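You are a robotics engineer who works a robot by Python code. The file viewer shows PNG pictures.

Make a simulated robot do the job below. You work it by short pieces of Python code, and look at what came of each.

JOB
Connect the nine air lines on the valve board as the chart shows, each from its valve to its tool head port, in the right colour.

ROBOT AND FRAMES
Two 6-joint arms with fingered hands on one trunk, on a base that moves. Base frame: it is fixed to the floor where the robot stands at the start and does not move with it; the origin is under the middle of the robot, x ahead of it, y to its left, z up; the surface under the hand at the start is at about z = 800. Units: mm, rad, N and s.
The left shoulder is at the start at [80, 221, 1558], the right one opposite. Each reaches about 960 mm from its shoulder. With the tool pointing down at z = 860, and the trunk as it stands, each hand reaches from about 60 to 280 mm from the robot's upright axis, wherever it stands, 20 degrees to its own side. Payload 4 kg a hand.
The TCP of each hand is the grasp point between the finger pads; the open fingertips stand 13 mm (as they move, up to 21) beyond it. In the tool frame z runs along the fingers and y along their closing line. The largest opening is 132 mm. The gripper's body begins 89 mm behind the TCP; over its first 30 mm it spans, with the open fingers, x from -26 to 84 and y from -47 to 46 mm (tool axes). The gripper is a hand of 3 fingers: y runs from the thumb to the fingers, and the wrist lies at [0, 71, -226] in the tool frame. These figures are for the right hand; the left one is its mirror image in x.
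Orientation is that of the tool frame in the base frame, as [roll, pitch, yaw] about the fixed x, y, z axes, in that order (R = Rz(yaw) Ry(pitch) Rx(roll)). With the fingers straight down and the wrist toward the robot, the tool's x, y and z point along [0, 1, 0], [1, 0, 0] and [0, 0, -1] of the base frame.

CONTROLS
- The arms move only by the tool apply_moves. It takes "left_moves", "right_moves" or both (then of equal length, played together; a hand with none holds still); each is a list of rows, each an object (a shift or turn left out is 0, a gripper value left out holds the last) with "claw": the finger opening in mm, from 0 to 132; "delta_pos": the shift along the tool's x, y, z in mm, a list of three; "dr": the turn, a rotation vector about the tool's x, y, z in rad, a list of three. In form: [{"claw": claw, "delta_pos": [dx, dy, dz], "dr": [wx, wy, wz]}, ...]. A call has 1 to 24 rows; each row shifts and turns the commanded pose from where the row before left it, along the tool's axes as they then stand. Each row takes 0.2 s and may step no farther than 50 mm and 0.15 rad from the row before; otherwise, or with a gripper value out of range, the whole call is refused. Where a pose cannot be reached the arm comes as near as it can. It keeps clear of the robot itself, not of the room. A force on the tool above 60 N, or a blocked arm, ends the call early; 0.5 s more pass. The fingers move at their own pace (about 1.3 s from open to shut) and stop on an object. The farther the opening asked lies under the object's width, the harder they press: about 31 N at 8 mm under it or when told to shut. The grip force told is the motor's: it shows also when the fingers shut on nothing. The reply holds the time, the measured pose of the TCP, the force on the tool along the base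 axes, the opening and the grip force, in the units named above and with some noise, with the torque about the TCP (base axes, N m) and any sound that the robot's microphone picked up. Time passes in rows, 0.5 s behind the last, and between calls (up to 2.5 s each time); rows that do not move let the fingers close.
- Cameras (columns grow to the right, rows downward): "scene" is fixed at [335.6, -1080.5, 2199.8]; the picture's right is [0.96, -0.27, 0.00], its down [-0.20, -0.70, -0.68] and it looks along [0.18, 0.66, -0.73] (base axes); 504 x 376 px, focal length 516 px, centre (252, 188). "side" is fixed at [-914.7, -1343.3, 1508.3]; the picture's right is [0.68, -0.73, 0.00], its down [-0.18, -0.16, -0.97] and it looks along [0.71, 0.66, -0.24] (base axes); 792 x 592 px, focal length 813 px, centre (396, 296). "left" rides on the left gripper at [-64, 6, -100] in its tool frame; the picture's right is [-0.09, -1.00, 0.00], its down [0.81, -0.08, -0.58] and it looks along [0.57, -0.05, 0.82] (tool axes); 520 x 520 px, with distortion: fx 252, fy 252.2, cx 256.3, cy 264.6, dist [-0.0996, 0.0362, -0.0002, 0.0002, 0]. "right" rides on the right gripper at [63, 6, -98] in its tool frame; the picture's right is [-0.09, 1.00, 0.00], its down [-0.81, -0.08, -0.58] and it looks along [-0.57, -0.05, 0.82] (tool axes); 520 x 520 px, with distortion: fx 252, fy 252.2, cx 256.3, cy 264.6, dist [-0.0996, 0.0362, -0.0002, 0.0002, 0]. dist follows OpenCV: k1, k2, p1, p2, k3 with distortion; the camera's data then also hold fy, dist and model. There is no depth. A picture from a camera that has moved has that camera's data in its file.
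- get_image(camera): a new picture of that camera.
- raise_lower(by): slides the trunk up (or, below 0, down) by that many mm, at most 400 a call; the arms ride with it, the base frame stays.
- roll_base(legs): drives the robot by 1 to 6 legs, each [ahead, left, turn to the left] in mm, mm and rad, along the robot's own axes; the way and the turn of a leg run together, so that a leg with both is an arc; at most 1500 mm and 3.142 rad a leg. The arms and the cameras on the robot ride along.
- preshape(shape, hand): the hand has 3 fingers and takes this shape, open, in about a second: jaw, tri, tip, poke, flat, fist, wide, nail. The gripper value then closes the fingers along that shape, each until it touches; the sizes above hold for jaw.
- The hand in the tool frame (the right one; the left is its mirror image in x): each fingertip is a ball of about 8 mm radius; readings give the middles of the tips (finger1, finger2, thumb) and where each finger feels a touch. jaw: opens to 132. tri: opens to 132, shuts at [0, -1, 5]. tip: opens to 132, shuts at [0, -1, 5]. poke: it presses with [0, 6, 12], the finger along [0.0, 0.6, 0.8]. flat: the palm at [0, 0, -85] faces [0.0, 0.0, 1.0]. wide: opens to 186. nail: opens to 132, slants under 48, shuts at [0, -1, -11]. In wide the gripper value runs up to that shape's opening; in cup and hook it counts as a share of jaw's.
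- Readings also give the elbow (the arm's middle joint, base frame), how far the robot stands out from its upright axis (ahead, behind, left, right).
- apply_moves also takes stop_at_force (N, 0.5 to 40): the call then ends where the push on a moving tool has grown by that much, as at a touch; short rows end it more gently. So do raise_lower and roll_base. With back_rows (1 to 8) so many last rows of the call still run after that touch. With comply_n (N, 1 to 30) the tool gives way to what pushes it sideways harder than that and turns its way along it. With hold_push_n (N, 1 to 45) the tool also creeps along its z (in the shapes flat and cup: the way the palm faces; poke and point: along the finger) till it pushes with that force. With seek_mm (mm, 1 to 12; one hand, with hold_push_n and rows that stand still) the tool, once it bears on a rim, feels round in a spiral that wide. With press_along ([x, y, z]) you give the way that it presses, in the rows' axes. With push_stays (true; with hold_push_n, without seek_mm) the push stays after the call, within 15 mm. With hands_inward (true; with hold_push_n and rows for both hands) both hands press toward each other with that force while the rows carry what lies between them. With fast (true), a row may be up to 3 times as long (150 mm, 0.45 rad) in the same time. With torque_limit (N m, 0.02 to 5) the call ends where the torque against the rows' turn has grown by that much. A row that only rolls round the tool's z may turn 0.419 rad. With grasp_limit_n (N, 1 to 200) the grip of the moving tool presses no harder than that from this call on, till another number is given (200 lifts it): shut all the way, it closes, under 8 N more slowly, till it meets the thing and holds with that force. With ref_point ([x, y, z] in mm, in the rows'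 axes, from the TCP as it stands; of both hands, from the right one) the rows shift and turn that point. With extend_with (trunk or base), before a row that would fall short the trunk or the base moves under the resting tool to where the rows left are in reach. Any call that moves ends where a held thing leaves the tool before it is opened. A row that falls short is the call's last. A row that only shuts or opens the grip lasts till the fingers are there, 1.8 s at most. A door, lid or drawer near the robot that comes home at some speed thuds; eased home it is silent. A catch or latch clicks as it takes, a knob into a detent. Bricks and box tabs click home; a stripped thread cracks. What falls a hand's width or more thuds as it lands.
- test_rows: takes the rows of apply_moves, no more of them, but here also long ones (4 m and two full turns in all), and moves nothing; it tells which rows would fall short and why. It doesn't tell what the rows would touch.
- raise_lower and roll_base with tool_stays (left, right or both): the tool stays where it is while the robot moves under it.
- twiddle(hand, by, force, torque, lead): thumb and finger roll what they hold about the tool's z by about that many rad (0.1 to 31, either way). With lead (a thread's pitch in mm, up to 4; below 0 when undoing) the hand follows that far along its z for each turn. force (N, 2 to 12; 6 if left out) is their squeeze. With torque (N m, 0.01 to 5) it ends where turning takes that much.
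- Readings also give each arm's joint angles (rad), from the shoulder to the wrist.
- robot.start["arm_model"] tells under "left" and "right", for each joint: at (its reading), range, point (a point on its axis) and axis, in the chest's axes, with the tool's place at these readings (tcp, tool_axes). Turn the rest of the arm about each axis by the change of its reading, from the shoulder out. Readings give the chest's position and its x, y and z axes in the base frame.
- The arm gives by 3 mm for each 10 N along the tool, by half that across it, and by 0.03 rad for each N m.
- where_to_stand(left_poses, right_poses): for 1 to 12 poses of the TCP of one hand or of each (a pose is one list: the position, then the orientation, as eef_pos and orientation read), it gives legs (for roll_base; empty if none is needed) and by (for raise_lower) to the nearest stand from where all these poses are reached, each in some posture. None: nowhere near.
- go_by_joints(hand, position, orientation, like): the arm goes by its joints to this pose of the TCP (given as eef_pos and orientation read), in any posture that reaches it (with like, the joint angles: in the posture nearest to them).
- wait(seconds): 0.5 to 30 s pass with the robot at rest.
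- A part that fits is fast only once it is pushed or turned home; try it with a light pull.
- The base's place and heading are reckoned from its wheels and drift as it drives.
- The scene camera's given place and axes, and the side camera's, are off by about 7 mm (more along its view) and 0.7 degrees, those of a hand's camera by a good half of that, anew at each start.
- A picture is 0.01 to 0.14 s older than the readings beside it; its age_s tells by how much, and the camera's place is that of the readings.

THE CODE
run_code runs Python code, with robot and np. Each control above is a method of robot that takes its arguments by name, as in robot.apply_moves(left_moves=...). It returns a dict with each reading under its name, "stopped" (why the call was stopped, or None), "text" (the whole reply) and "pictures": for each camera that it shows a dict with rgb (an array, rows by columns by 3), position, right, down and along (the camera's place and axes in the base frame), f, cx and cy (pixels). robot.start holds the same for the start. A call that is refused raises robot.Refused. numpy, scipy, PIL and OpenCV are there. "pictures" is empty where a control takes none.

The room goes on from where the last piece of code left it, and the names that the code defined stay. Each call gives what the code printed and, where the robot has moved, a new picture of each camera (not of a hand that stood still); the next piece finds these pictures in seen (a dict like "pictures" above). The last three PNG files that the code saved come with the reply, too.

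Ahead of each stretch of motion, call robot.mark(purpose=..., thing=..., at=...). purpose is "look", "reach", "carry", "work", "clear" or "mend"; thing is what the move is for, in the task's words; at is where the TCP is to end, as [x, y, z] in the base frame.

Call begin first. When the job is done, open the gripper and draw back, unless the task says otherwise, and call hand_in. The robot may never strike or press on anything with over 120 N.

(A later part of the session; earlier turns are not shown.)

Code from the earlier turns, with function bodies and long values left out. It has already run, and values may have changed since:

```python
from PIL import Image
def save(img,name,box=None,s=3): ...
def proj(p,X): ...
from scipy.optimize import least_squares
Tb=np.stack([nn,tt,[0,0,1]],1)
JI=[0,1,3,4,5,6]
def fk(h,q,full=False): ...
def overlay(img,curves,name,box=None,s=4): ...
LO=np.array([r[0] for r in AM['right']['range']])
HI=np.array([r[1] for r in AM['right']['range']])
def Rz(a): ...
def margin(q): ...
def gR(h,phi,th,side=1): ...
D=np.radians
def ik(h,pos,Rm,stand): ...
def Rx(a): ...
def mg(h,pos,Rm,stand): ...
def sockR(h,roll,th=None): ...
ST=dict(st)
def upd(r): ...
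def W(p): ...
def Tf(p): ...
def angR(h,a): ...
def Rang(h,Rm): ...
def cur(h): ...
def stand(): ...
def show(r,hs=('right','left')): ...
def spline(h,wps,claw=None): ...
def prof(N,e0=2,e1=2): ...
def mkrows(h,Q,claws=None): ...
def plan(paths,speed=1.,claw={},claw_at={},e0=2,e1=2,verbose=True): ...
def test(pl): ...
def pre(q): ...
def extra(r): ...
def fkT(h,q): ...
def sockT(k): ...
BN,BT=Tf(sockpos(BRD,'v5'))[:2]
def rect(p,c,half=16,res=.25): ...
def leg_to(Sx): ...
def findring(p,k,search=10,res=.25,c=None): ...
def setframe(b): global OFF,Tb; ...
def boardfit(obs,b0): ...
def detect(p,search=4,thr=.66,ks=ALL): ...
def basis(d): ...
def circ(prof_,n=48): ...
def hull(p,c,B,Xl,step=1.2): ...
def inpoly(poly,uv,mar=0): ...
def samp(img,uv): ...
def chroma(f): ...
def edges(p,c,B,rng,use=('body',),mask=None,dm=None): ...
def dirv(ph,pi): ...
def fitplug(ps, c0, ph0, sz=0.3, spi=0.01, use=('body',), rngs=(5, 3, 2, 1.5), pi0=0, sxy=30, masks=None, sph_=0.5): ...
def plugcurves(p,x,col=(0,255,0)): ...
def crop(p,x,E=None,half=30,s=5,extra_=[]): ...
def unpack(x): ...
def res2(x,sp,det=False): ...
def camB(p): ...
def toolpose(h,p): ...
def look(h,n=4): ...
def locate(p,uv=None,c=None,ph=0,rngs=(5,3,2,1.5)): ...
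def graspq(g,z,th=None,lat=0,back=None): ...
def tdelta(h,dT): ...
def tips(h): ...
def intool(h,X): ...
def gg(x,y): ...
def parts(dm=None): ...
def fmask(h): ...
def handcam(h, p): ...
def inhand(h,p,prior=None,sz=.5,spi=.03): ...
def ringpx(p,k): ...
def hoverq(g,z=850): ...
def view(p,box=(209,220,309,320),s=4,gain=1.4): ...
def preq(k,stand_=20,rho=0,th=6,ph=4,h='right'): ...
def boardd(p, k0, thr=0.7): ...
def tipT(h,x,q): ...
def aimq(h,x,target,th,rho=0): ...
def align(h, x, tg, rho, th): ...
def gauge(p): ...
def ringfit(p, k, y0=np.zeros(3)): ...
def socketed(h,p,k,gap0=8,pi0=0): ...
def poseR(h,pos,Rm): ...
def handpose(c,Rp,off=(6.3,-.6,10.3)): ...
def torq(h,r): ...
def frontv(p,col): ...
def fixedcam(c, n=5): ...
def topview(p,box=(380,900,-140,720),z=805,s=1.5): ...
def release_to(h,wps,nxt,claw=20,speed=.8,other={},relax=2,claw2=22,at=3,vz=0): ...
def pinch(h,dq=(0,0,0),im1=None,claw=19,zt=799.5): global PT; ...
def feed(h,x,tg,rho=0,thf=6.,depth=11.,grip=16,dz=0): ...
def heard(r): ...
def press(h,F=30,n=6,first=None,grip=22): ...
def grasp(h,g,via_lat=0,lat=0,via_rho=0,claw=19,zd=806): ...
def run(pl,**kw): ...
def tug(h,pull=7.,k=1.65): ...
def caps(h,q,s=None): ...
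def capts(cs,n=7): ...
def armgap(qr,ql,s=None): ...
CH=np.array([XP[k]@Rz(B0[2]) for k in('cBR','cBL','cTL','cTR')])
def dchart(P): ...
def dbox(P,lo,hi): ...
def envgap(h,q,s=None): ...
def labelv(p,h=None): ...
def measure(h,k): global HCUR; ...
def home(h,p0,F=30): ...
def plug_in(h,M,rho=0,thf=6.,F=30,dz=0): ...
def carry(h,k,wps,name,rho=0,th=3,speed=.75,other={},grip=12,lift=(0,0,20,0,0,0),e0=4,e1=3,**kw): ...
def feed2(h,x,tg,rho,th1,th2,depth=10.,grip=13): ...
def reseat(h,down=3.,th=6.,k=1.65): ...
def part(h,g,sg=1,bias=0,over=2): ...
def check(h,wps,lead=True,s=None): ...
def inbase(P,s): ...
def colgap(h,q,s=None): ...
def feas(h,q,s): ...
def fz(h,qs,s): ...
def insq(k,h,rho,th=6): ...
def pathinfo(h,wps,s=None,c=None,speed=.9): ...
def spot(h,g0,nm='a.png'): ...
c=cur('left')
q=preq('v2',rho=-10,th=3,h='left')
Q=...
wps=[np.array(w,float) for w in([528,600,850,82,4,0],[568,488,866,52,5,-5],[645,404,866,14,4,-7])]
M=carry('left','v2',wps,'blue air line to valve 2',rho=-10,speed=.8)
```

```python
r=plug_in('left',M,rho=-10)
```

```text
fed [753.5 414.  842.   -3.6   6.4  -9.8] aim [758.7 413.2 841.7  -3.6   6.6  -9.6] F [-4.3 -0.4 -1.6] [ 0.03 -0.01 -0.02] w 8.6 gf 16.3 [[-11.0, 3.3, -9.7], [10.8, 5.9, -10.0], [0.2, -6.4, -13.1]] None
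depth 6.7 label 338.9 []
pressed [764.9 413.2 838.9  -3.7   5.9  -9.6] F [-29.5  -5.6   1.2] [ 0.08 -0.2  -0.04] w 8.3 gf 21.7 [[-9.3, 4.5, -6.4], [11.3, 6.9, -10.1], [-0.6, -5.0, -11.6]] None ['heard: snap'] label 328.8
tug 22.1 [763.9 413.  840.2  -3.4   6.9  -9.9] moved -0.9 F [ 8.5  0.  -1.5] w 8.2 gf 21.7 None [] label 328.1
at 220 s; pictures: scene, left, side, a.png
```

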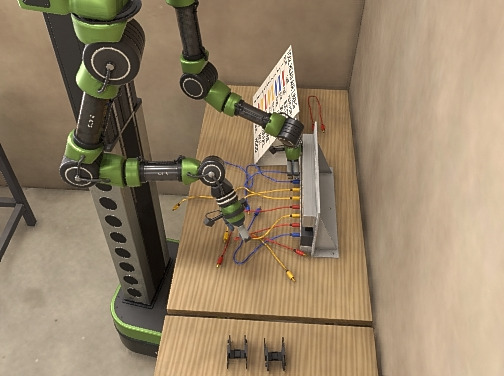

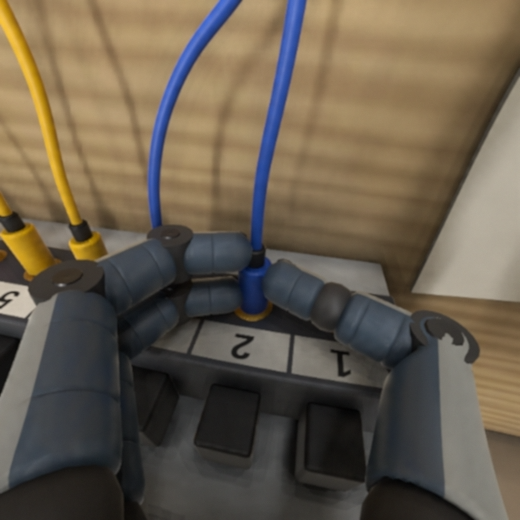

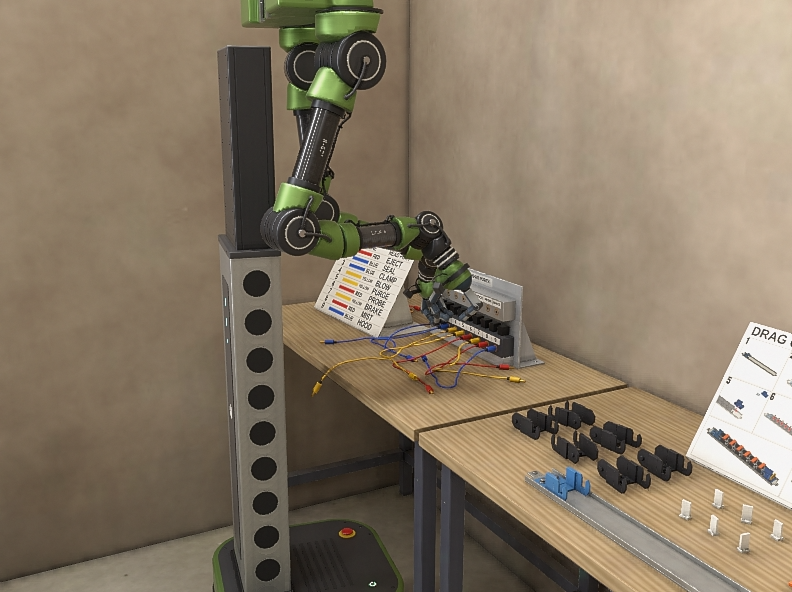

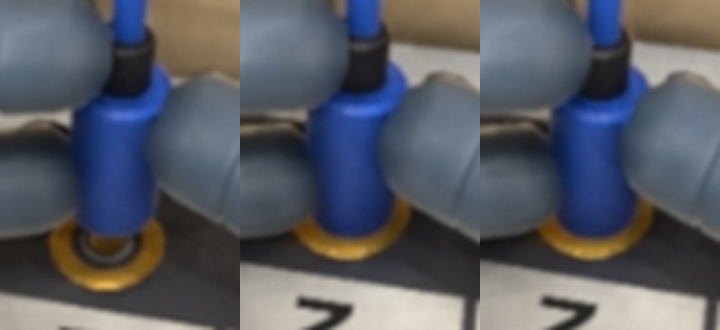

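```python
def jq(h,q,s):
    sol=[v for v in ik(h,np.array(q[:3],float),angR(h,q[3:]),s) if v[5]<0]
    return sol[0].round(2) if sol else None
res_=[]
for n0 in(320,340,360):
  for t0 in(330,360,390,420,450):
    for hd in(-25,-20,-15,-10):
      for z in(1545,1560,1575,1585):
        s=(n0,t0,D(hd),z); qs=[np.array(v,float) for v in([842,738,797,90,0,0],[826,738,816,90,0,0])]
        j=jq('left',qs[0],s)
        if j is None or j[3]<.33: continue
        f_=[feas('left',q,s) for q in qs]; res_.append((n0,t0,hd,z,f_[0][1],f_[1][1],j.tolist(),envgap('left',qs[0],s)[1:]))
for r_ in sorted(res_,key=lambda r:-min(r[4],r[5]))[:24]: print(r_)
sc=fixedcam('scene',10); Image.fromarray(topview(sc,(760,1040,620,1040),z=806,s=2.5)).save('a.png')
```

```text
(360, 360, -20, 1585, 32, 10, [0.81, 0.46, 0.0, 0.43, -0.29, -1.54, -0.35], ('fore', 'chart'))
(360, 330, -25, 1575, 27, 9, [1.0, 0.45, 0.0, 0.49, -0.35, -1.56, -0.44], ('fore', 'chart'))
(360, 330, -20, 1575, 33, 9, [0.87, 0.5, 0.0, 0.4, -0.32, -1.53, -0.4], ('fore', 'chart'))
(360, 360, -25, 1585, 27, 9, [0.94, 0.41, 0.0, 0.52, -0.32, -1.56, -0.4], ('fore', 'chart'))
(340, 390, -25, 1585, 28, 8, [0.86, 0.44, 0.0, 0.46, -0.27, -1.56, -0.33], ('fore', 'chart'))
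(340, 360, -25, 1575, 27, 7, [0.92, 0.47, 0.0, 0.45, -0.3, -1.56, -0.38], ('fore', 'chart'))
(360, 390, -15, 1585, 27, 7, [0.62, 0.44, 0.0, 0.46, -0.23, -1.57, -0.28], ('fore', 'chart'))
(360, 420, -10, 1585, 30, 7, [0.43, 0.48, 0.0, 0.39, -0.16, -1.56, -0.2], ('fore', 'chart'))
(320, 390, -25, 1575, 32, 6, [0.84, 0.52, 0.0, 0.36, -0.26, -1.54, -0.31], ('fore', 'chart'))
(340, 450, -15, 1585, 27, 6, [0.48, 0.46, 0.0, 0.43, -0.14, -1.58, -0.17], ('fore', 'chart'))
(320, 450, -25, 1585, 23, 5, [0.72, 0.43, 0.0, 0.49, -0.18, -1.6, -0.22], ('fore', 'chart'))
(340, 390, -15, 1575, 33, 5, [0.6, 0.53, 0.0, 0.33, -0.22, -1.54, -0.26], ('fore', 'chart'))
(340, 420, -20, 1585, 24, 5, [0.67, 0.43, 0.0, 0.49, -0.2, -1.59, -0.25], ('fore', 'chart'))
(360, 360, -15, 1575, 24, 5, [0.68, 0.46, 0.0, 0.47, -0.26, -1.59, -0.33], ('fore', 'chart'))
(360, 390, -20, 1585, 20, 5, [0.75, 0.38, 0.0, 0.58, -0.25, -1.61, -0.32], ('fore', 'chart'))
(320, 420, -20, 1575, 28, 4, [0.65, 0.51, 0.0, 0.38, -0.19, -1.57, -0.24], ('fore', 'chart'))
(340, 330, -20, 1560, 27, 4, [0.85, 0.53, 0.0, 0.39, -0.31, -1.56, -0.39], ('fore', 'chart'))
(360, 390, -25, 1585, 16, 4, [0.88, 0.34, 0.0, 0.65, -0.28, -1.63, -0.36], ('fore', 'chart'))
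(360, 450, -10, 1585, 22, 4, [0.37, 0.43, 0.0, 0.49, -0.12, -1.61, -0.15], ('fore', 'chart'))
(340, 420, -25, 1585, 18, 3, [0.8, 0.37, 0.0, 0.59, -0.23, -1.62, -0.29], ('fore', 'chart'))
(340, 450, -10, 1575, 27, 3, [0.36, 0.51, 0.0, 0.38, -0.12, -1.58, -0.14], ('fore', 'chart'))
(360, 360, -20, 1575, 17, 3, [0.81, 0.4, 0.0, 0.58, -0.29, -1.62, -0.38], ('fore', 'chart'))
(360, 390, -10, 1575, 23, 3, [0.5, 0.47, 0.0, 0.45, -0.2, -1.6, -0.26], ('fore', 'chart'))
(360, 420, -15, 1585, 18, 3, [0.55, 0.38, 0.0, 0.57, -0.19, -1.63, -0.24], ('fore', 'chart'))
at 220 s; pictures: a.png
```

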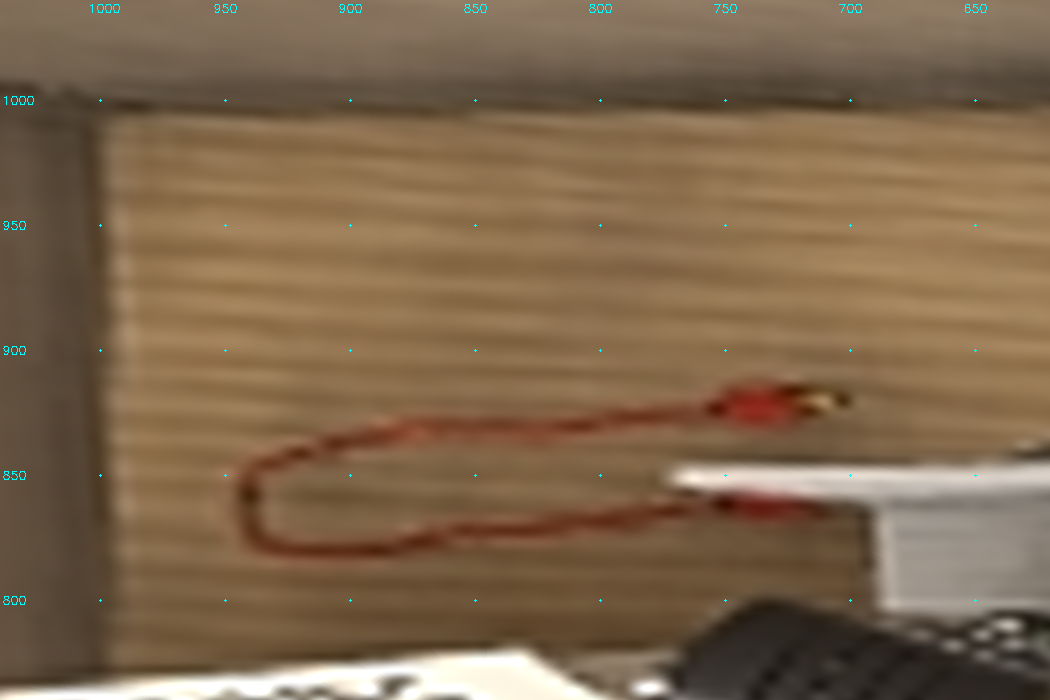

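```python
S1=(350,378,D(-20),1582)
print(feas('left',[842,738,797,90,0,0],S1),jq('left',[842,738,797,90,0,0],S1),feas('left',[828,738,818,90,0,6],S1),jq('left',[828,738,818,90,0,6],S1))
def scan(P,s,ph=90,th=0):
    o=[(ro,feas('left',list(P)+[ph,th,ro],s)) for ro in range(10,-121,-10)]
    print(P,ph,[(ro,float(f[0]),f[1],f[2]) for ro,f in o if f[0]>.08 and f[1]>0 and f[2]>15])
for P in([842,738,850],[842,738,900],[850,738,1000],[850,738,1100],[830,650,1120],[850,738,1250],[850,738,1400],[850,738,1550],[750,738,1550],[700,738,1550],[650,738,1550],[600,738,1400]): scan(P,S1)
S2=(250,300,D(-10),1582); print('back')
for P in([750,738,1550],[650,738,1550],[550,760,1550],[550,760,1400],[520,800,1300],[500,820,1250],[480,750,1100],[470,650,950],[470,520,810],[470,850,798],[470,800,798]): scan(P,S2)
```

```text
(np.float64(0.11), 27, 191) [ 0.76  0.45  0.    0.46 -0.26 -1.57 -0.32] (np.float64(0.19), 30, 191) [ 0.75  0.43  0.    0.54 -0.29 -1.73 -0.34]
[842, 738, 850] 90 [(10, 0.15, 1, 191), (0, 0.16, 25, 187), (-10, 0.25, 9, 179)]
[842, 738, 900] 90 [(-10, 0.09, 37, 175), (-20, 0.23, 25, 165), (-30, 0.4, 2, 142)]
[850, 738, 1000] 90 [(-30, 0.1, 12, 143)]
[850, 738, 1100] 90 [(-50, 0.2, 26, 89), (-60, 0.39, 22, 55), (-70, 0.43, 14, 32), (-80, 0.51, 2, 21)]
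[830, 650, 1120] 90 [(-50, 0.2, 29, 31)]
[850, 738, 1250] 90 [(-80, 0.12, 130, 48), (-90, 0.19, 125, 28), (-100, 0.28, 113, 21), (-110, 0.39, 96, 19), (-120, 0.52, 76, 19)]
[850, 738, 1400] 90 [(-120, 0.12, 145, 35)]
[850, 738, 1550] 90 []
[750, 738, 1550] 90 []
[700, 738, 1550] 90 []
[650, 738, 1550] 90 []
[600, 738, 1400] 90 []
back
[750, 738, 1550] 90 []
[650, 738, 1550] 90 []
[550, 760, 1550] 90 []
[550, 760, 1400] 90 []
[520, 800, 1300] 90 []
[500, 820, 1250] 90 []
[480, 750, 1100] 90 []
[470, 650, 950] 90 [(-40, 0.19, 164, 61)]
[470, 520, 810] 90 [(0, 0.21, 77, 29)]
[470, 850, 798] 90 [(10, 0.33, 32, 186), (0, 0.55, 44, 179), (-10, 0.49, 57, 173), (-20, 0.38, 69, 168), (-30, 0.26, 76, 165), (-40, 0.15, 80, 162)]
[470, 800, 798] 90 [(10, 0.38, 36, 177), (0, 0.49, 48, 168), (-10, 0.54, 61, 150), (-20, 0.42, 73, 131), (-30, 0.29, 80, 121), (-40, 0.16, 84, 120)]
at 220 s; pictures: none, as the robot has not moved
```

```python
for s in [(250,300,D(-10),1582),(280,280,D(-10),1582),(250,260,D(-10),1582),(220,280,D(-10),1582),(250,280,D(0),1582),(250,300,D(-20),1582),(250,280,D(-10),1540)]:
    print(np.round(s,2))
    print('  L',[tuple(map(float,feas('left',insq('u%d'%i,'left',10 if i==1 else 0),s)[::2])) for i in range(1,10)])
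    print('  R',[tuple(map(float,feas('right',insq('u%d'%i,'right',15),s)[::2])) for i in range(3,10)])
    print('  v1',feas('left',insq('v1','left',-10),s),'R3b',feas('left',[470,800,798,90,4,0],s),'R3a',feas('left',[470,500,798,70,0,0],s),feas('left',[470,500,798,-110,4,0],s),'B2b',feas('left',hoverq((597,290,-65),846),s),'Y1b',feas('left',hoverq((533,165,-90),846),s))
for ro in(-12,-10,-8,-5): print('v1',ro,envgap('left',insq('v1','left',ro),S2),envgap('left',preq('v1',rho=ro,th=3,h='left'),S2),envgap('left',preq('v1',stand_=70,rho=ro,th=3,h='left'),S2))
for ro in(0,5,10,15,20): print('u1',ro,envgap('left',insq('u1','left',ro),S2),envgap('left',preq('u1',rho=ro,th=3,h='left'),S2),feas('left',insq('u1','left',ro),S2))
```

```text
[ 250.    300.     -0.17 1582.  ]
  L [(0.3, 147.0), (0.31, 148.0), (0.26, 155.0), (0.22, 163.0), (0.2, 166.0), (0.18, 168.0), (0.19, 169.0), (0.21, 171.0), (0.26, 174.0)]
  R [(0.44, 164.0), (0.42, 165.0), (0.42, 166.0), (0.43, 167.0), (0.44, 168.0), (0.47, 169.0), (0.5, 170.0)]
  v1 (np.float64(0.7), -2, 162) R3b (np.float64(0.51), 48, 164) R3a (np.float64(0.25), 77, 54) (np.float64(0.49), 82, -57) B2b (np.float64(0.83), 125, 117) Y1b (np.float64(0.76), 179, 106)
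[ 280.    280.     -0.17 1582.  ]
  L [(0.31, 123.0), (0.31, 124.0), (0.26, 131.0), (0.21, 139.0), (0.17, 147.0), (0.14, 158.0), (0.13, 164.0), (0.14, 165.0), (0.17, 166.0)]
  R [(0.39, 159.0), (0.37, 160.0), (0.37, 161.0), (0.38, 159.0), (0.4, 157.0), (0.42, 155.0), (0.45, 156.0)]
  v1 (np.float64(0.7), -2, 135) R3b (np.float64(0.56), 48, 165) R3a (np.float64(0.3), 77, 37) (np.float64(0.31), 82, 39) B2b (np.float64(0.8), 125, 134) Y1b (np.float64(0.68), 179, 121)
[ 250.    260.     -0.17 1582.  ]
  L [(0.37, 142.0), (0.37, 142.0), (0.31, 148.0), (0.26, 155.0), (0.22, 163.0), (0.2, 166.0), (0.18, 168.0), (0.19, 169.0), (0.21, 171.0)]
  R [(0.36, 164.0), (0.44, 164.0), (0.42, 165.0), (0.42, 166.0), (0.43, 167.0), (0.44, 168.0), (0.47, 169.0)]
  v1 (np.float64(0.75), -2, 162) R3b (np.float64(0.56), 48, 174) R3a (np.float64(0.3), 77, 32) (np.float64(0.56), 82, -13) B2b (np.float64(0.84), 125, 120) Y1b (np.float64(0.8), 179, 122)
[ 220.    280.     -0.17 1582.  ]
  L [(0.36, 167.0), (0.37, 167.0), (0.32, 168.0), (0.28, 169.0), (0.25, 170.0), (0.24, 172.0), (0.24, 173.0), (0.26, 175.0), (0.2, 178.0)]
  R [(0.24, 170.0), (0.45, 170.0), (0.48, 170.0), (0.47, 171.0), (0.48, 172.0), (0.5, 173.0), (0.52, 174.0)]
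  v1 (np.float64(0.74), -2, 172) R3b (np.float64(0.5), 48, 174) R3a (np.float64(0.25), 77, 54) (np.float64(0.57), 82, -33) B2b (np.float64(0.91), 125, 109) Y1b (np.float64(0.87), 179, 109)
[ 250.  280.    0. 1582.]
  L [(0.34, 162.0), (0.35, 163.0), (0.31, 166.0), (0.28, 166.0), (0.26, 166.0), (0.25, 166.0), (0.26, 166.0), (0.31, 168.0), (-1.0, -999.0)]
  R [(0.37, 167.0), (0.36, 167.0), (0.36, 167.0), (0.37, 167.0), (0.39, 166.0), (0.42, 163.0), (0.46, 162.0)]
  v1 (np.float64(0.73), -2, 170) R3b (np.float64(0.48), 48, 171) R3a (np.float64(0.23), 77, 73) (np.float64(0.56), 82, -22) B2b (np.float64(0.89), 125, 113) Y1b (np.float64(0.69), 179, 102)
[ 250.    300.     -0.35 1582.  ]
  L [(0.31, 126.0), (0.32, 127.0), (0.26, 136.0), (0.21, 146.0), (0.17, 158.0), (0.14, 167.0), (0.13, 169.0), (0.13, 171.0), (0.16, 174.0)]
  R [(0.24, 160.0), (0.44, 161.0), (0.5, 163.0), (0.5, 165.0), (0.5, 166.0), (0.52, 168.0), (0.54, 170.0)]
  v1 (np.float64(0.71), -2, 139) R3b (np.float64(0.37), 48, 158) R3a (np.float64(0.31), 77, 11) (np.float64(0.06), 82, 87) B2b (np.float64(0.8), 125, 121) Y1b (np.float64(0.84), 179, 117)
[ 250.    280.     -0.17 1540.  ]
  L [(0.25, 141.0), (0.24, 143.0), (0.19, 149.0), (0.15, 156.0), (0.11, 161.0), (0.09, 161.0), (0.07, 161.0), (0.08, 162.0), (0.1, 162.0)]
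  R [(0.32, 157.0), (0.3, 158.0), (0.3, 159.0), (0.31, 160.0), (0.32, 161.0), (0.34, 162.0), (0.37, 163.0)]
  v1 (np.float64(0.61), -2, 149) R3b (np.float64(0.41), 48, 159) R3a (np.float64(0.16), 77, 36) (np.float64(0.45), 82, -48) B2b (np.float64(0.77), 125, 124) Y1b (np.float64(0.78), 179, 121)
v1 -12 (-2, 'neck', 'blocks') (-11, 'neck', 'chart') (-14, 'body', 'chart')
v1 -10 (-2, 'neck', 'blocks') (-7, 'neck', 'chart') (-13, 'th', 'chart')
v1 -8 (-2, 'neck', 'blocks') (-3, 'neck', 'chart') (-15, 'th', 'chart')
v1 -5 (-1, 'neck', 'blocks') (2, 'body', 'chart') (-13, 'th', 'chart')
u1 0 (3, 'body', 'chart') (-11, 'th', 'chart') (np.float64(0.37), 3, 142)
u1 5 (5, 'f2', 'blocks') (-10, 'th', 'chart') (np.float64(0.33), 5, 144)
u1 10 (5, 'f2', 'blocks') (-10, 'th', 'chart') (np.float64(0.3), 5, 147)
u1 15 (5, 'f2', 'blocks') (-6, 'th', 'chart') (np.float64(0.27), 5, 150)
u1 20 (5, 'f2', 'blocks') (0, 'th', 'chart') (np.float64(0.23), 5, 154)
at 220 s; pictures: none, as the robot has not moved
```

```python
print(LO,HI,JI)
def fkS(h,j,s):
    T,A,pts,ax=fk(h,j,True); Rb=Rz(s[2]); o=np.array([s[0],s[1],s[3]])
    g=lambda p: Rb@(p+[7.5,0,-2])+o
    return g(T),Rb@A,[g(p) for p in pts],[Rb@a for a in ax]
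q=np.array([842,738,797,90,0,0.]); j=[v for v in ik('left',q[:3],angR('left',q[3:]),S1) if v[5]<0][0]
T,A,_,_=fkS('left',j,S1); print(T,Rang('left',A))
T,A,_,_=fkS('left',np.array(ST['left_joint angles']),stand()); print(T,Rang('left',A),cur('left'))
```

```text
[-1.867 -1.152  0.     0.035 -2.862 -2.007 -3.002] [1.867 2.164 0.    2.566 2.862 2.007 3.002] [0, 1, 3, 4, 5, 6]
[841.016 735.073 795.392] [90.    -0.055 -0.203]
[764.102 410.995 841.201] [-3.496  7.072 -9.97 ] [763.94  412.997 840.208  -3.35    6.869  -9.921]
at 220 s; pictures: none, as the robot has not moved
```

```python
def capsj(h,j,s):
    T,A,P,ax=fkS(h,j,s); t=lambda p: T+A@np.array(p,float); sx=1 if h=='right' else -1
    sh,el,fa,wr=P[1],P[2],P[3],P[4]; a2=ax[2]; a5=ax[4]
    return T,A,[('upper',sh,el,50),('elbow',el-a2*35,el+a2*35,62),('fore',fa,wr,45),('fore0',el,fa,50),('wrist',wr-a5*22,wr+a5*22,50),('neck',wr,t([0,0,-141]),36),('body',t([0,-20,-112]),t([0,20,-115]),30),
      ('cam',t([20*sx,6,-110]),t([68*sx,6,-106]),17),('f',t([0,35,-100]),t([0,54,-50]),22),('f2',t([0,54,-50]),t([0,22,-12]),19),('th',t([0,-35,-100]),t([0,-58,-52]),13),('th2',t([0,-58,-52]),t([0,-20,-12]),10)]
UU=np.linspace(0,1,8)[:,None]
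def gapsj(h,j,s):
    T,A,cs=capsj(h,j,s); P=np.vstack([a+UU*(b-a) for _,a,b,r in cs]); r=np.repeat([c_[3] for c_ in cs],8)
    Pb=(P-[s[0],s[1],0])@Rz(s[2])
    G=np.array([dchart(P),np.minimum(dbox(P,(783,99,800),(835,486,986)),dbox(P,(822,80,800),(836,504,1026))),np.minimum(1005-P[:,0],1020-P[:,1]),dbox(Pb,(-175,-70,0),(-55,70,1450))])-r
    return T,A,G.reshape(4,-1,8).min(2)
def full(v): return np.array([v[0],v[1],0,v[2],v[3],v[4],v[5]])
def jof(h,q,s):
    return [v for v in ik(h,np.array(q[:3],float),angR(h,q[3:]),s) if v[5]<0][0][JI]
def jopt(h,s,J0,targets,fix=(0,-1),want=35,mlim=.18,wsm=1.,extra_res=None):
    # J0: knots x 6; targets: {knot:(xyz,weights)}
    J0=np.array(J0,float); N=len(J0); free=[i for i in range(N) if i not in [f%N for f in fix]]
    def knot(i,v):
        j=full(v); T,A,G=gapsj(h,j,s); m=np.minimum(j-LO,HI-j)[JI]; m[2]=min(j[3]-.25,HI[3]-j[3])
        r=[np.maximum(want-G,0).ravel()/25,np.maximum(mlim-m,0)*12]
        if i in targets: r.append((T-targets[i][0])*targets[i][1])
        if extra_res: r.append(extra_res(i,T,A))
        return np.concatenate(r),T,A
    def resid(x):
        J=J0.copy(); J[free]=x.reshape(-1,6); K=[knot(i,J[i]) for i in range(N)]; Ts=np.array([k[1] for k in K])
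        return np.concatenate([K[i][0] for i in free]+[wsm*np.diff(J,axis=0).ravel(),2*wsm*np.diff(J,2,axis=0).ravel(),wsm*np.diff(Ts,axis=0).ravel()/200,wsm*np.diff(Ts,2,axis=0).ravel()/80])
    sizes=[len(knot(i,J0[i])[0]) for i in free]; S=[]
    col=lambda idx: np.repeat([f in idx for f in free],6)
    for i,n_ in zip(free,sizes): S+=[col([i])]*n_
    for d,w_ in((1,6),(2,6),(1,3),(2,3)):
        for i in range(N-d): S+=[col(range(i,i+d+1))]*w_
    so=least_squares(resid,J0[free].ravel(),jac_sparsity=np.array(S),max_nfev=60); J=J0.copy(); J[free]=so.x.reshape(-1,6); return J
def report(h,J,s):
    for v in J:
        j=full(v); T,A,G=gapsj(h,j,s); print(np.r_[T,Rang(h,A)].round().astype(int),v.round(2),'m',round(margin(j),2),'gaps',G.min(1).round().astype(int))
import time; t0=time.time()
qH=np.array([835,738,852,90,0,0.]); jH=jof('left',qH,S1)
j0=jof('left',[740,430,1090,10,15,-15],S1); print(j0.round(2))
J=jopt('left',S1,np.linspace(j0,jH,9),{0:([760,430,1100],[.02,.02,.05]),3:([800,560,1130],[0,0,.01])},fix=(-1,)); report('left',J,S1); print(time.time()-t0); JA=J
```

```text
[-0.34 -0.36  2.34 -0.53 -2.13 -0.84]
[ 765  433 1101    0   16  -32] [ 0.01 -0.41  2.39 -0.23 -1.83 -1.16] m 0.18 gaps [ 34  85 224  54]
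[ 799  472 1104   10   18  -31] [ 0.14 -0.38  2.37 -0.26 -1.83 -1.09] m 0.18 gaps [ 37  73 189  47]
[ 829  513 1101   21   19  -32] [ 0.26 -0.34  2.33 -0.28 -1.83 -1.01] m 0.18 gaps [ 44  70 156  51]
[ 855  554 1087   31   19  -31] [ 0.36 -0.28  2.24 -0.29 -1.83 -0.94] m 0.18 gaps [ 46  73 128  67]
[ 872  595 1049   43   15  -29] [ 0.45 -0.21  2.09 -0.29 -1.83 -0.85] m 0.18 gaps [ 46  81 105  92]
[880 635 999  55  11 -26] [ 0.54 -0.13  1.88 -0.3  -1.82 -0.76] m 0.18 gaps [ 35  84  86 124]
[878 672 944  67   6 -20] [ 0.62 -0.03  1.64 -0.29 -1.82 -0.66] m 0.18 gaps [ 46  91  76 162]
[864 707 891  78   2 -12] [ 0.69  0.09  1.35 -0.29 -1.83 -0.55] m 0.17 gaps [ 33 118  65 175]
[834 735 850  90   0   0] [ 0.77  0.25  0.98 -0.28 -1.87 -0.41] m 0.14 gaps [ 22 146  44 186]
4.034735441207886
at 220 s; pictures: none, as the robot has not moved
```

```python
jP=jof('left',[842,738,820,90,0,0],S1); jT=jof('left',[850,738,1560,-40,30,0],S1); print(jT.round(2))
JB=jopt('left',S1,np.linspace(jP,jT,10),{**{i:([865,745,0],[.015,.01,0]) for i in range(1,9)},9:([850,750,1570],[.03,.02,.2])},fix=(0,),mlim=.16); report('left',JB,S1)
S2=(250,290,D(-8),1582)
jE=jof('left',[470,520,830,75,0,0],S2)
tg={2:([560,800,1420],[.02,.02,.02]),4:([480,810,1270],[.05,.05,.05]),6:([470,720,1060],[.03,.03,.03]),8:([470,590,890],[.03,.02,.02])}
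JC=jopt('left',S2,np.linspace(JB[-1],jE,10),tg,mlim=.16); print(); report('left',JC,S2)
```

```text
[ 1.09  1.01  2.37  0.52 -2.51 -2.25]
[841 735 818  90   0   0] [ 0.76  0.35  0.72 -0.26 -1.72 -0.36] m 0.29 gaps [ 20 147  38 191]
[862 743 870  88 -11 -11] [ 0.88  0.25  1.06 -0.15 -1.82 -0.65] m 0.19 gaps [ 33 176  54 186]
[872 746 930  84 -16 -26] [ 0.99  0.14  1.37 -0.02 -1.85 -0.91] m 0.16 gaps [ 47 196  82 180]
[ 876  747 1001   77  -16  -42] [ 1.09  0.05  1.63  0.13 -1.85 -1.12] m 0.16 gaps [ 33 219  96 171]
[ 872  747 1082   67   -8  -57] [ 1.2  -0.02  1.87  0.32 -1.85 -1.27] m 0.16 gaps [ 45 241 111 162]
[ 869  747 1171   41   16  -68] [ 1.29 -0.05  2.06  0.52 -1.85 -1.37] m 0.16 gaps [ 91 269 118 149]
[ 868  747 1267   -4   61  -68] [ 1.36 -0.02  2.21  0.72 -1.84 -1.43] m 0.17 gaps [167 268 116 157]
[ 867  748 1366  -31   86  -56] [ 1.41  0.07  2.32  0.92 -1.79 -1.46] m 0.21 gaps [170 267 111 171]
[ 862  749 1468  -42   96  -40] [ 1.45  0.22  2.39  1.08 -1.72 -1.46] m 0.18 gaps [159 275 103 181]
[ 851  750 1570  -47  101  -25] [ 1.49  0.4   2.41  1.22 -1.61 -1.44] m 0.16 gaps [162 307  93 189]

[ 663  758 1570  -35  101  -25] [ 1.49  0.4   2.41  1.22 -1.61 -1.44] m 0.16 gaps [294 409 132 189]
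[ 618  786 1493  -24   80  -14] [ 1.62  0.36  2.41  1.16 -1.73 -1.85] m 0.16 gaps [312 422 127 186]
[ 573  810 1417  -19   63   -7] [ 1.7   0.3   2.41  1.04 -1.82 -2.21] m 0.16 gaps [320 421 123 182]
[ 535  825 1340  -14   49   -6] [ 1.72  0.19  2.42  0.82 -1.85 -2.47] m 0.14 gaps [319 406 113 176]
[ 491  816 1261   -1   37  -13] [ 1.74  0.04  2.44  0.53 -1.87 -2.55] m 0.13 gaps [303 388 125 155]
[ 474  778 1163   22   25  -29] [ 1.67 -0.14  2.35  0.2  -1.85 -2.38] m 0.16 gaps [263 381 167 105]
[ 472  722 1060   53    1  -34] [ 1.51 -0.28  2.19 -0.1  -1.85 -2.03] m 0.16 gaps [211 372 207  68]
[477 659 963  73 -13 -21] [ 1.22 -0.37  1.98 -0.31 -1.85 -1.55] m 0.16 gaps [156 303 248  38]
[478 591 883  77 -11  -6] [ 0.78 -0.41  1.76 -0.35 -1.86 -0.96] m 0.15 gaps [107 242 330  27]
[469 519 830  75   0   0] [ 0.16 -0.44  1.6  -0.19 -1.84 -0.27] m 0.17 gaps [ 90 206 417  35]
at 220 s; pictures: none, as the robot has not moved
```

```python
def exitres(i,T,A): f_=A[:,0]; return np.array([max(0,f_[2]-.45)*4,max(0,-f_[2]-.5)*4])
print(angR('left',[90,0,0])[:,0].round(2))
for guess in ([1.49,.4,2.41,1.22,-1.61,-1.44],[1.2,.3,2.4,.9,-1.5,-2.6],[1.3,.4,2.4,1.2,-1.6,0.]):
    JB=jopt('left',S1,np.linspace(jP,guess,10),{**{i:([865,745,0],[.015,.01,0]) for i in range(1,9)},9:([850,750,1545],[.03,.02,.2])},fix=(0,),mlim=.15,extra_res=exitres); report('left',JB,S1)
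    print([fkS('left',full(v),S1)[1][:,0].round(1).tolist() for v in JB])
```

```text
[0. 1. 0.]
[841 735 818  90   0   0] [ 0.76  0.35  0.72 -0.26 -1.72 -0.36] m 0.29 gaps [ 20 147  38 191]
[862 743 868  89  -8 -10] [ 0.86  0.25  1.06 -0.17 -1.83 -0.58] m 0.18 gaps [ 32 170  50 186]
[873 747 924  87 -13 -23] [ 0.95  0.14  1.37 -0.05 -1.86 -0.77] m 0.15 gaps [ 50 185  78 180]
[878 748 990  86 -15 -37] [ 1.05  0.04  1.64  0.09 -1.86 -0.91] m 0.15 gaps [ 32 203  90 169]
[ 874  747 1066   85  -15  -52] [ 1.16 -0.05  1.88  0.29 -1.86 -1.01] m 0.15 gaps [ 36 231 108 152]
[ 870  747 1153   82  -12  -67] [ 1.27 -0.1   2.08  0.5  -1.86 -1.06] m 0.15 gaps [ 70 263 118 130]
[ 868  747 1246   57   12  -81] [ 1.35 -0.1   2.23  0.72 -1.84 -1.08] m 0.17 gaps [137 274 126 126]
[ 867  747 1344  -40  109  -79] [ 1.41 -0.05  2.33  0.93 -1.8  -1.07] m 0.21 gaps [188 270 132 143]
[ 862  749 1444  -62  129  -65] [ 1.45  0.06  2.4   1.13 -1.72 -1.04] m 0.17 gaps [173 269 122 169]
[ 851  750 1545  -69  134  -51] [ 1.48  0.21  2.42  1.31 -1.61 -0.98] m 0.15 gaps [161 277 108 181]
[[0.0, 1.0, -0.0], [0.0, 1.0, -0.1], [0.1, 1.0, -0.2], [0.2, 1.0, -0.2], [0.3, 0.9, -0.2], [0.3, 0.9, -0.1], [0.4, 0.9, 0.0], [0.4, 0.9, 0.2], [0.3, 0.9, 0.3], [0.3, 0.8, 0.5]]
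[841 735 818  90   0   0] [ 0.76  0.35  0.72 -0.26 -1.72 -0.36] m 0.29 gaps [ 20 147  38 191]
[859 741 874  78 -13 -10] [ 0.87  0.27  1.03 -0.21 -1.82 -0.83] m 0.19 gaps [ 36 182  47 187]
[866 744 940  62 -18 -25] [ 0.96  0.2   1.31 -0.14 -1.85 -1.28] m 0.15 gaps [ 53 217  69 183]
[ 867  745 1014   38  -10  -38] [ 1.02  0.16  1.57 -0.05 -1.86 -1.7 ] m 0.15 gaps [ 48 219  94 181]
[ 866  746 1094    4    9  -40] [ 1.06  0.14  1.82  0.07 -1.86 -2.08] m 0.15 gaps [ 94 232 118 180]
[ 867  747 1178  -26   25  -29] [ 1.08  0.16  2.05  0.22 -1.86 -2.41] m 0.15 gaps [150 245 113 181]
[ 868  750 1265  -47   30  -10] [ 1.12  0.23  2.24  0.42 -1.86 -2.67] m 0.15 gaps [143 245  94 184]
[ 870  753 1356  -62   30    9] [ 1.18  0.35  2.38  0.69 -1.86 -2.82] m 0.15 gaps [141 258  89 190]
[ 867  753 1449  -75   26   23] [ 1.26  0.53  2.42  0.97 -1.86 -2.85] m 0.15 gaps [160 299  97 191]
[ 853  752 1545  -90   16   35] [ 1.34  0.77  2.42  1.23 -1.83 -2.85] m 0.15 gaps [212 375 119 191]
[[0.0, 1.0, -0.0], [0.2, 0.9, -0.2], [0.6, 0.8, -0.3], [0.8, 0.5, -0.1], [1.0, 0.2, 0.1], [0.9, -0.2, 0.4], [0.7, -0.6, 0.5], [0.3, -0.8, 0.5], [0.1, -0.9, 0.4], [-0.2, -1.0, 0.2]]
[841 735 818  90   0   0] [ 0.76  0.35  0.72 -0.26 -1.72 -0.36] m 0.29 gaps [ 20 147  38 191]
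[863 743 868  89  -8 -10] [ 0.86  0.25  1.06 -0.17 -1.83 -0.58] m 0.18 gaps [ 32 170  50 186]
[873 747 924  88 -13 -23] [ 0.95  0.14  1.37 -0.05 -1.86 -0.77] m 0.15 gaps [ 50 185  78 180]
[878 748 990  86 -15 -37] [ 1.04  0.04  1.64  0.09 -1.86 -0.91] m 0.15 gaps [ 32 203  90 169]
[ 874  747 1066   85  -15  -52] [ 1.16 -0.05  1.88  0.29 -1.86 -1.01] m 0.15 gaps [ 36 231 108 152]
[ 870  747 1153   82  -12  -67] [ 1.27 -0.1   2.08  0.5  -1.86 -1.06] m 0.15 gaps [ 70 263 118 129]
[ 868  747 1246   58   12  -81] [ 1.35 -0.1   2.23  0.72 -1.84 -1.08] m 0.17 gaps [137 274 126 126]
[ 867  747 1344  -40  109  -79] [ 1.41 -0.05  2.33  0.93 -1.8  -1.07] m 0.21 gaps [188 270 132 143]
[ 862  749 1444  -62  129  -65] [ 1.45  0.06  2.4   1.13 -1.72 -1.04] m 0.17 gaps [173 269 122 169]
[ 851  750 1545  -69  134  -51] [ 1.48  0.21  2.42  1.31 -1.61 -0.98] m 0.15 gaps [161 277 108 181]
[[0.0, 1.0, -0.0], [0.0, 1.0, -0.1], [0.1, 1.0, -0.2], [0.2, 1.0, -0.2], [0.3, 0.9, -0.2], [0.3, 0.9, -0.1], [0.4, 0.9, 0.0], [0.4, 0.9, 0.2], [0.3, 0.9, 0.3], [0.3, 0.8, 0.5]]
at 220 s; pictures: none, as the robot has not moved
```

```python
JB=jopt('left',S1,np.linspace(jP,[1.49,.4,2.41,1.22,-1.61,-1.44],10),{**{i:([865,745,0],[.015,.01,0]) for i in range(1,9)},9:([850,750,1545],[.03,.02,.2])},fix=(0,),mlim=.15,extra_res=exitres)
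s=stand(); S1=(350,376,D(-20),s[3]); print(s,feas('left',[842,738,797,90,0,0],S1),jq('left',[842,738,797,90,0,0],S1))
T,A,_,_=fkS('left',full(JA[0]),s); qU=np.r_[T,Rang('left',A)]; print(qU.round())
wps=[np.array([742,402,910,-3,8,-10.]),np.array([705,385,1010,3,12,-20.]),qU]
c=cur('left'); Q=pathinfo('left',[c+[-7,3.8,21.7,0,0,0]]+wps)
print([envgap('left',q) for q in Q])
```

```text
(np.float64(283.0526315611496), np.float64(278.7693534018902), np.float64(-0.17503894019251448), np.float64(1575.4)) (np.float64(0.2), 18, 188) [ 0.77  0.41  0.    0.55 -0.26 -1.62 -0.34]
[ 682.  405. 1094.   10.   16.  -32.]
margin [0.61, 0.54, 0.44, 0.35, 0.29, 0.24, 0.2, 0.19, 0.18]
env [3, 12, 25, 30, 40, 59, 79, 93, 100]
col [126, 115, 103, 93, 84, 77, 68, 59, 54]
[(3, 'neck', 'blocks'), (12, 'body', 'blocks'), (25, 'f2', 'blocks'), (30, 'th', 'chart'), (40, 'th', 'chart'), (59, 'th', 'chart'), (79, 'th', 'chart'), (93, 'th', 'chart'), (100, 'th', 'chart')]
at 220 s; pictures: none, as the robot has not moved
```

```python
r=release_to('left',wps,'red air line behind the chart',relax=4.5,claw2=22,speed=.9); show(r,['left'])
if not r['stopped']:
    S1=(346,372,D(-20),1577); leg=leg_to(S1); print(leg)
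    robot.mark(purpose='reach',thing='red air line behind the chart',at=W([842,738,798]).tolist())
    r=upd(robot.roll_base(legs=[leg])); extra(r); show(r); print(stand())
    pr=look('right'); plf=look('left'); dd=detect(pr,10,.6); print({k:(round(v[1],2),v[2].round(1)) for k,v in dd.items()})
    save(plf['rgb'],'a.png',s=2)
```

```text
left rows 9 margins [0.61, 0.53, 0.42, 0.34, 0.27, 0.22, 0.2, 0.19, 0.18]
t 223.3 stopped: None
  left [ 683.4  404.6 1092.8    9.    15.9  -31.1] F [ 0.069  1.298 -0.1  ] w 21.9 gf 0.1 [[-11.8, 19.4, -10.6], [12.1, 19.3, -11.0], [0.2, -19.8, -11.2]] q [0.0, -0.407, 0.0, 2.379, -0.237, -1.815, -1.157]
[39.383568364959025, 106.64366175410694, -0.17402691020635142]
t 225.1 stopped: None
  right [611.   79.  975.7  25.6  10.   -0. ] F [0.188 0.067 0.6  ] w 21.8 gf 0.0 [[11.5, 17.6, -11.8], [-11.6, 18.6, -10.7], [0.1, -19.2, -12.3]] q [-0.262, -0.506, 0.0, 2.098, -0.567, -1.136, -1.906]
  left [ 763.7  434.1 1090.6   -0.5   15.5  -31.6] F [ 0.867 -0.647 -0.7  ] w 21.9 gf 0.1 [[-11.8, 19.4, -10.6], [12.1, 19.3, -11.0], [0.2, -19.8, -11.2]] q [0.005, -0.408, 0.0, 2.379, -0.23, -1.815, -1.159]
(np.float64(347.1027988339903), np.float64(376.6499951322783), np.float64(-0.3370389401925145), np.float64(1575.8))
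{'u6': (np.float64(0.87), array([ 0. , -1.7,  0.8])), 'u7': (np.float64(0.9), array([ 0. , -1.8,  0.5])), 'u8': (np.float64(0.91), array([ 0. , -2. ,  0.3])), 'u9': (np.float64(0.91), array([ 0. , -2. ,  0.1]))}
at 225 s; pictures: scene, right, left, side, a.png
```

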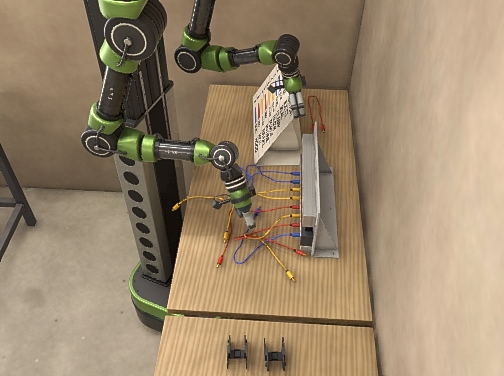

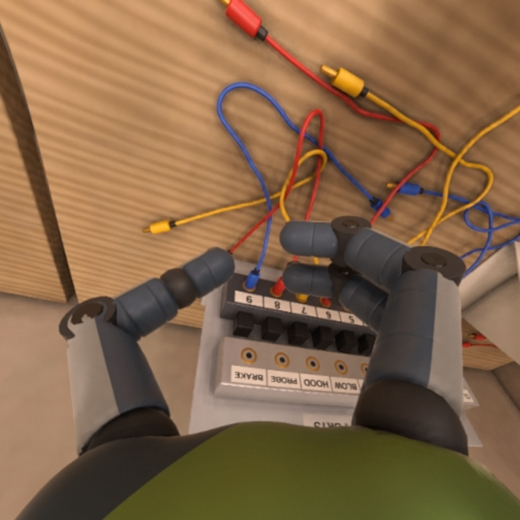

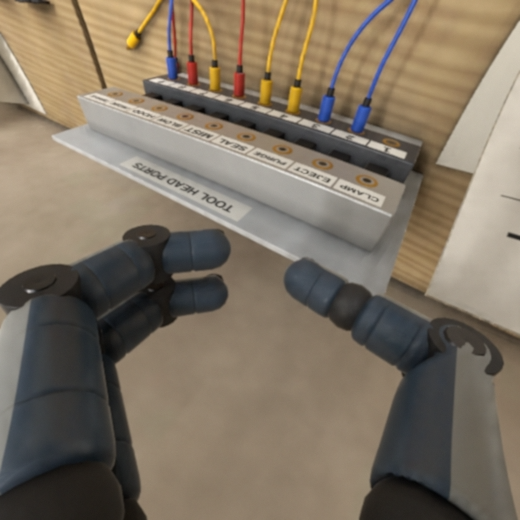

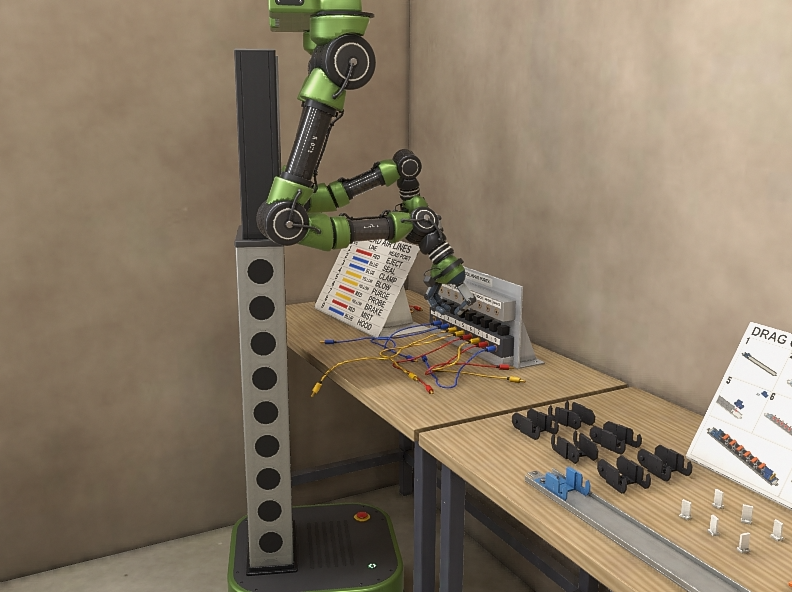

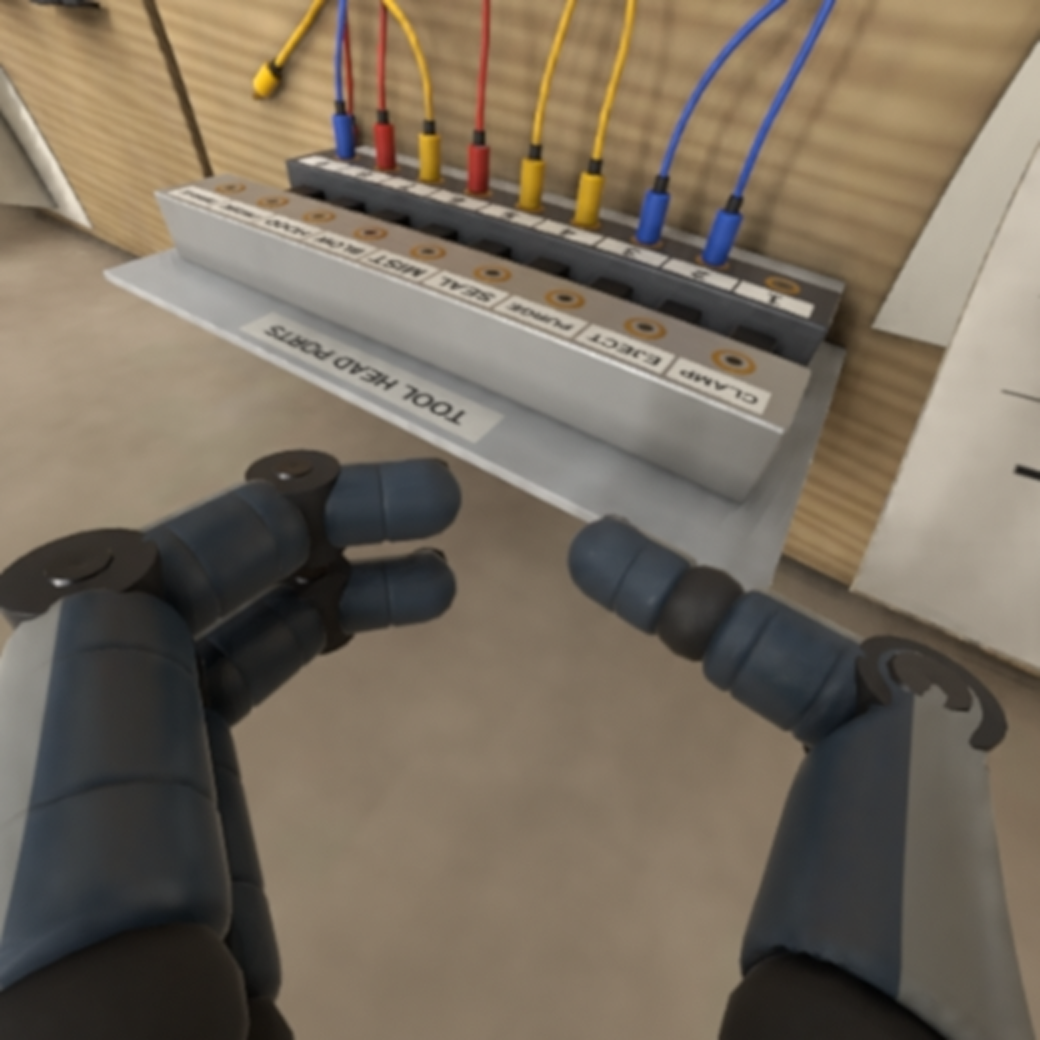

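```python
def refit(ps,search=8,thr=.75):
    obs=[]
    for p in ps:
        dd=detect(p,search,thr); obs+=[(p,k,v[0]) for k,v in dd.items()]; print({k:(float(round(v[1],2)),v[2][1:].round(1).tolist()) for k,v in dd.items()})
    b0=np.r_[W([BN,BT,0])[:2],np.arctan2(Tb[1,0],Tb[0,0])]; b,e=boardfit(obs,b0); print('shift',(Tb.T@np.r_[b[:2]-b0[:2],0]).round(1),'yaw',np.degrees(b[2]-b0[2]).round(2),'err',round(e,2),len(obs)); return b
b=refit([pr,plf]); setframe(b); print(stand(),cur('left').round(1))
def seg(a,b,n=20): return np.array([W(a+(b-a)*u) for u in np.linspace(0,1,n)])
cv=[(proj(plf,seg(CH[0]+(CH[3]-CH[0])*.5,CH[3])),(0,255,0)),(proj(plf,seg(CH[3],CH[3]+(CH[2]-CH[3])*.2)),(0,255,0))]
overlay(plf['rgb'],cv,'a.png',(260,0,520,400),3);
```

```text
{'u6': (0.87, [-1.7, 0.8]), 'u7': (0.9, [-1.8, 0.5]), 'u8': (0.91, [-2.0, 0.3]), 'u9': (0.91, [-2.0, 0.1])}
{'u1': (0.81, [-1.6, -4.0]), 'u2': (0.79, [-2.3, -3.6]), 'u3': (0.79, [-2.9, -3.4])}
shift [-0.5 -1.5  0. ] yaw 0.61 err 0.19 7
(np.float64(348.50611280713264), np.float64(382.73407120654116), np.float64(-0.34768874635068886), np.float64(1575.8)) [ 765.8  433.5 1090.5   -1.    15.6  -31.4]
at 225 s; pictures: a.png
```

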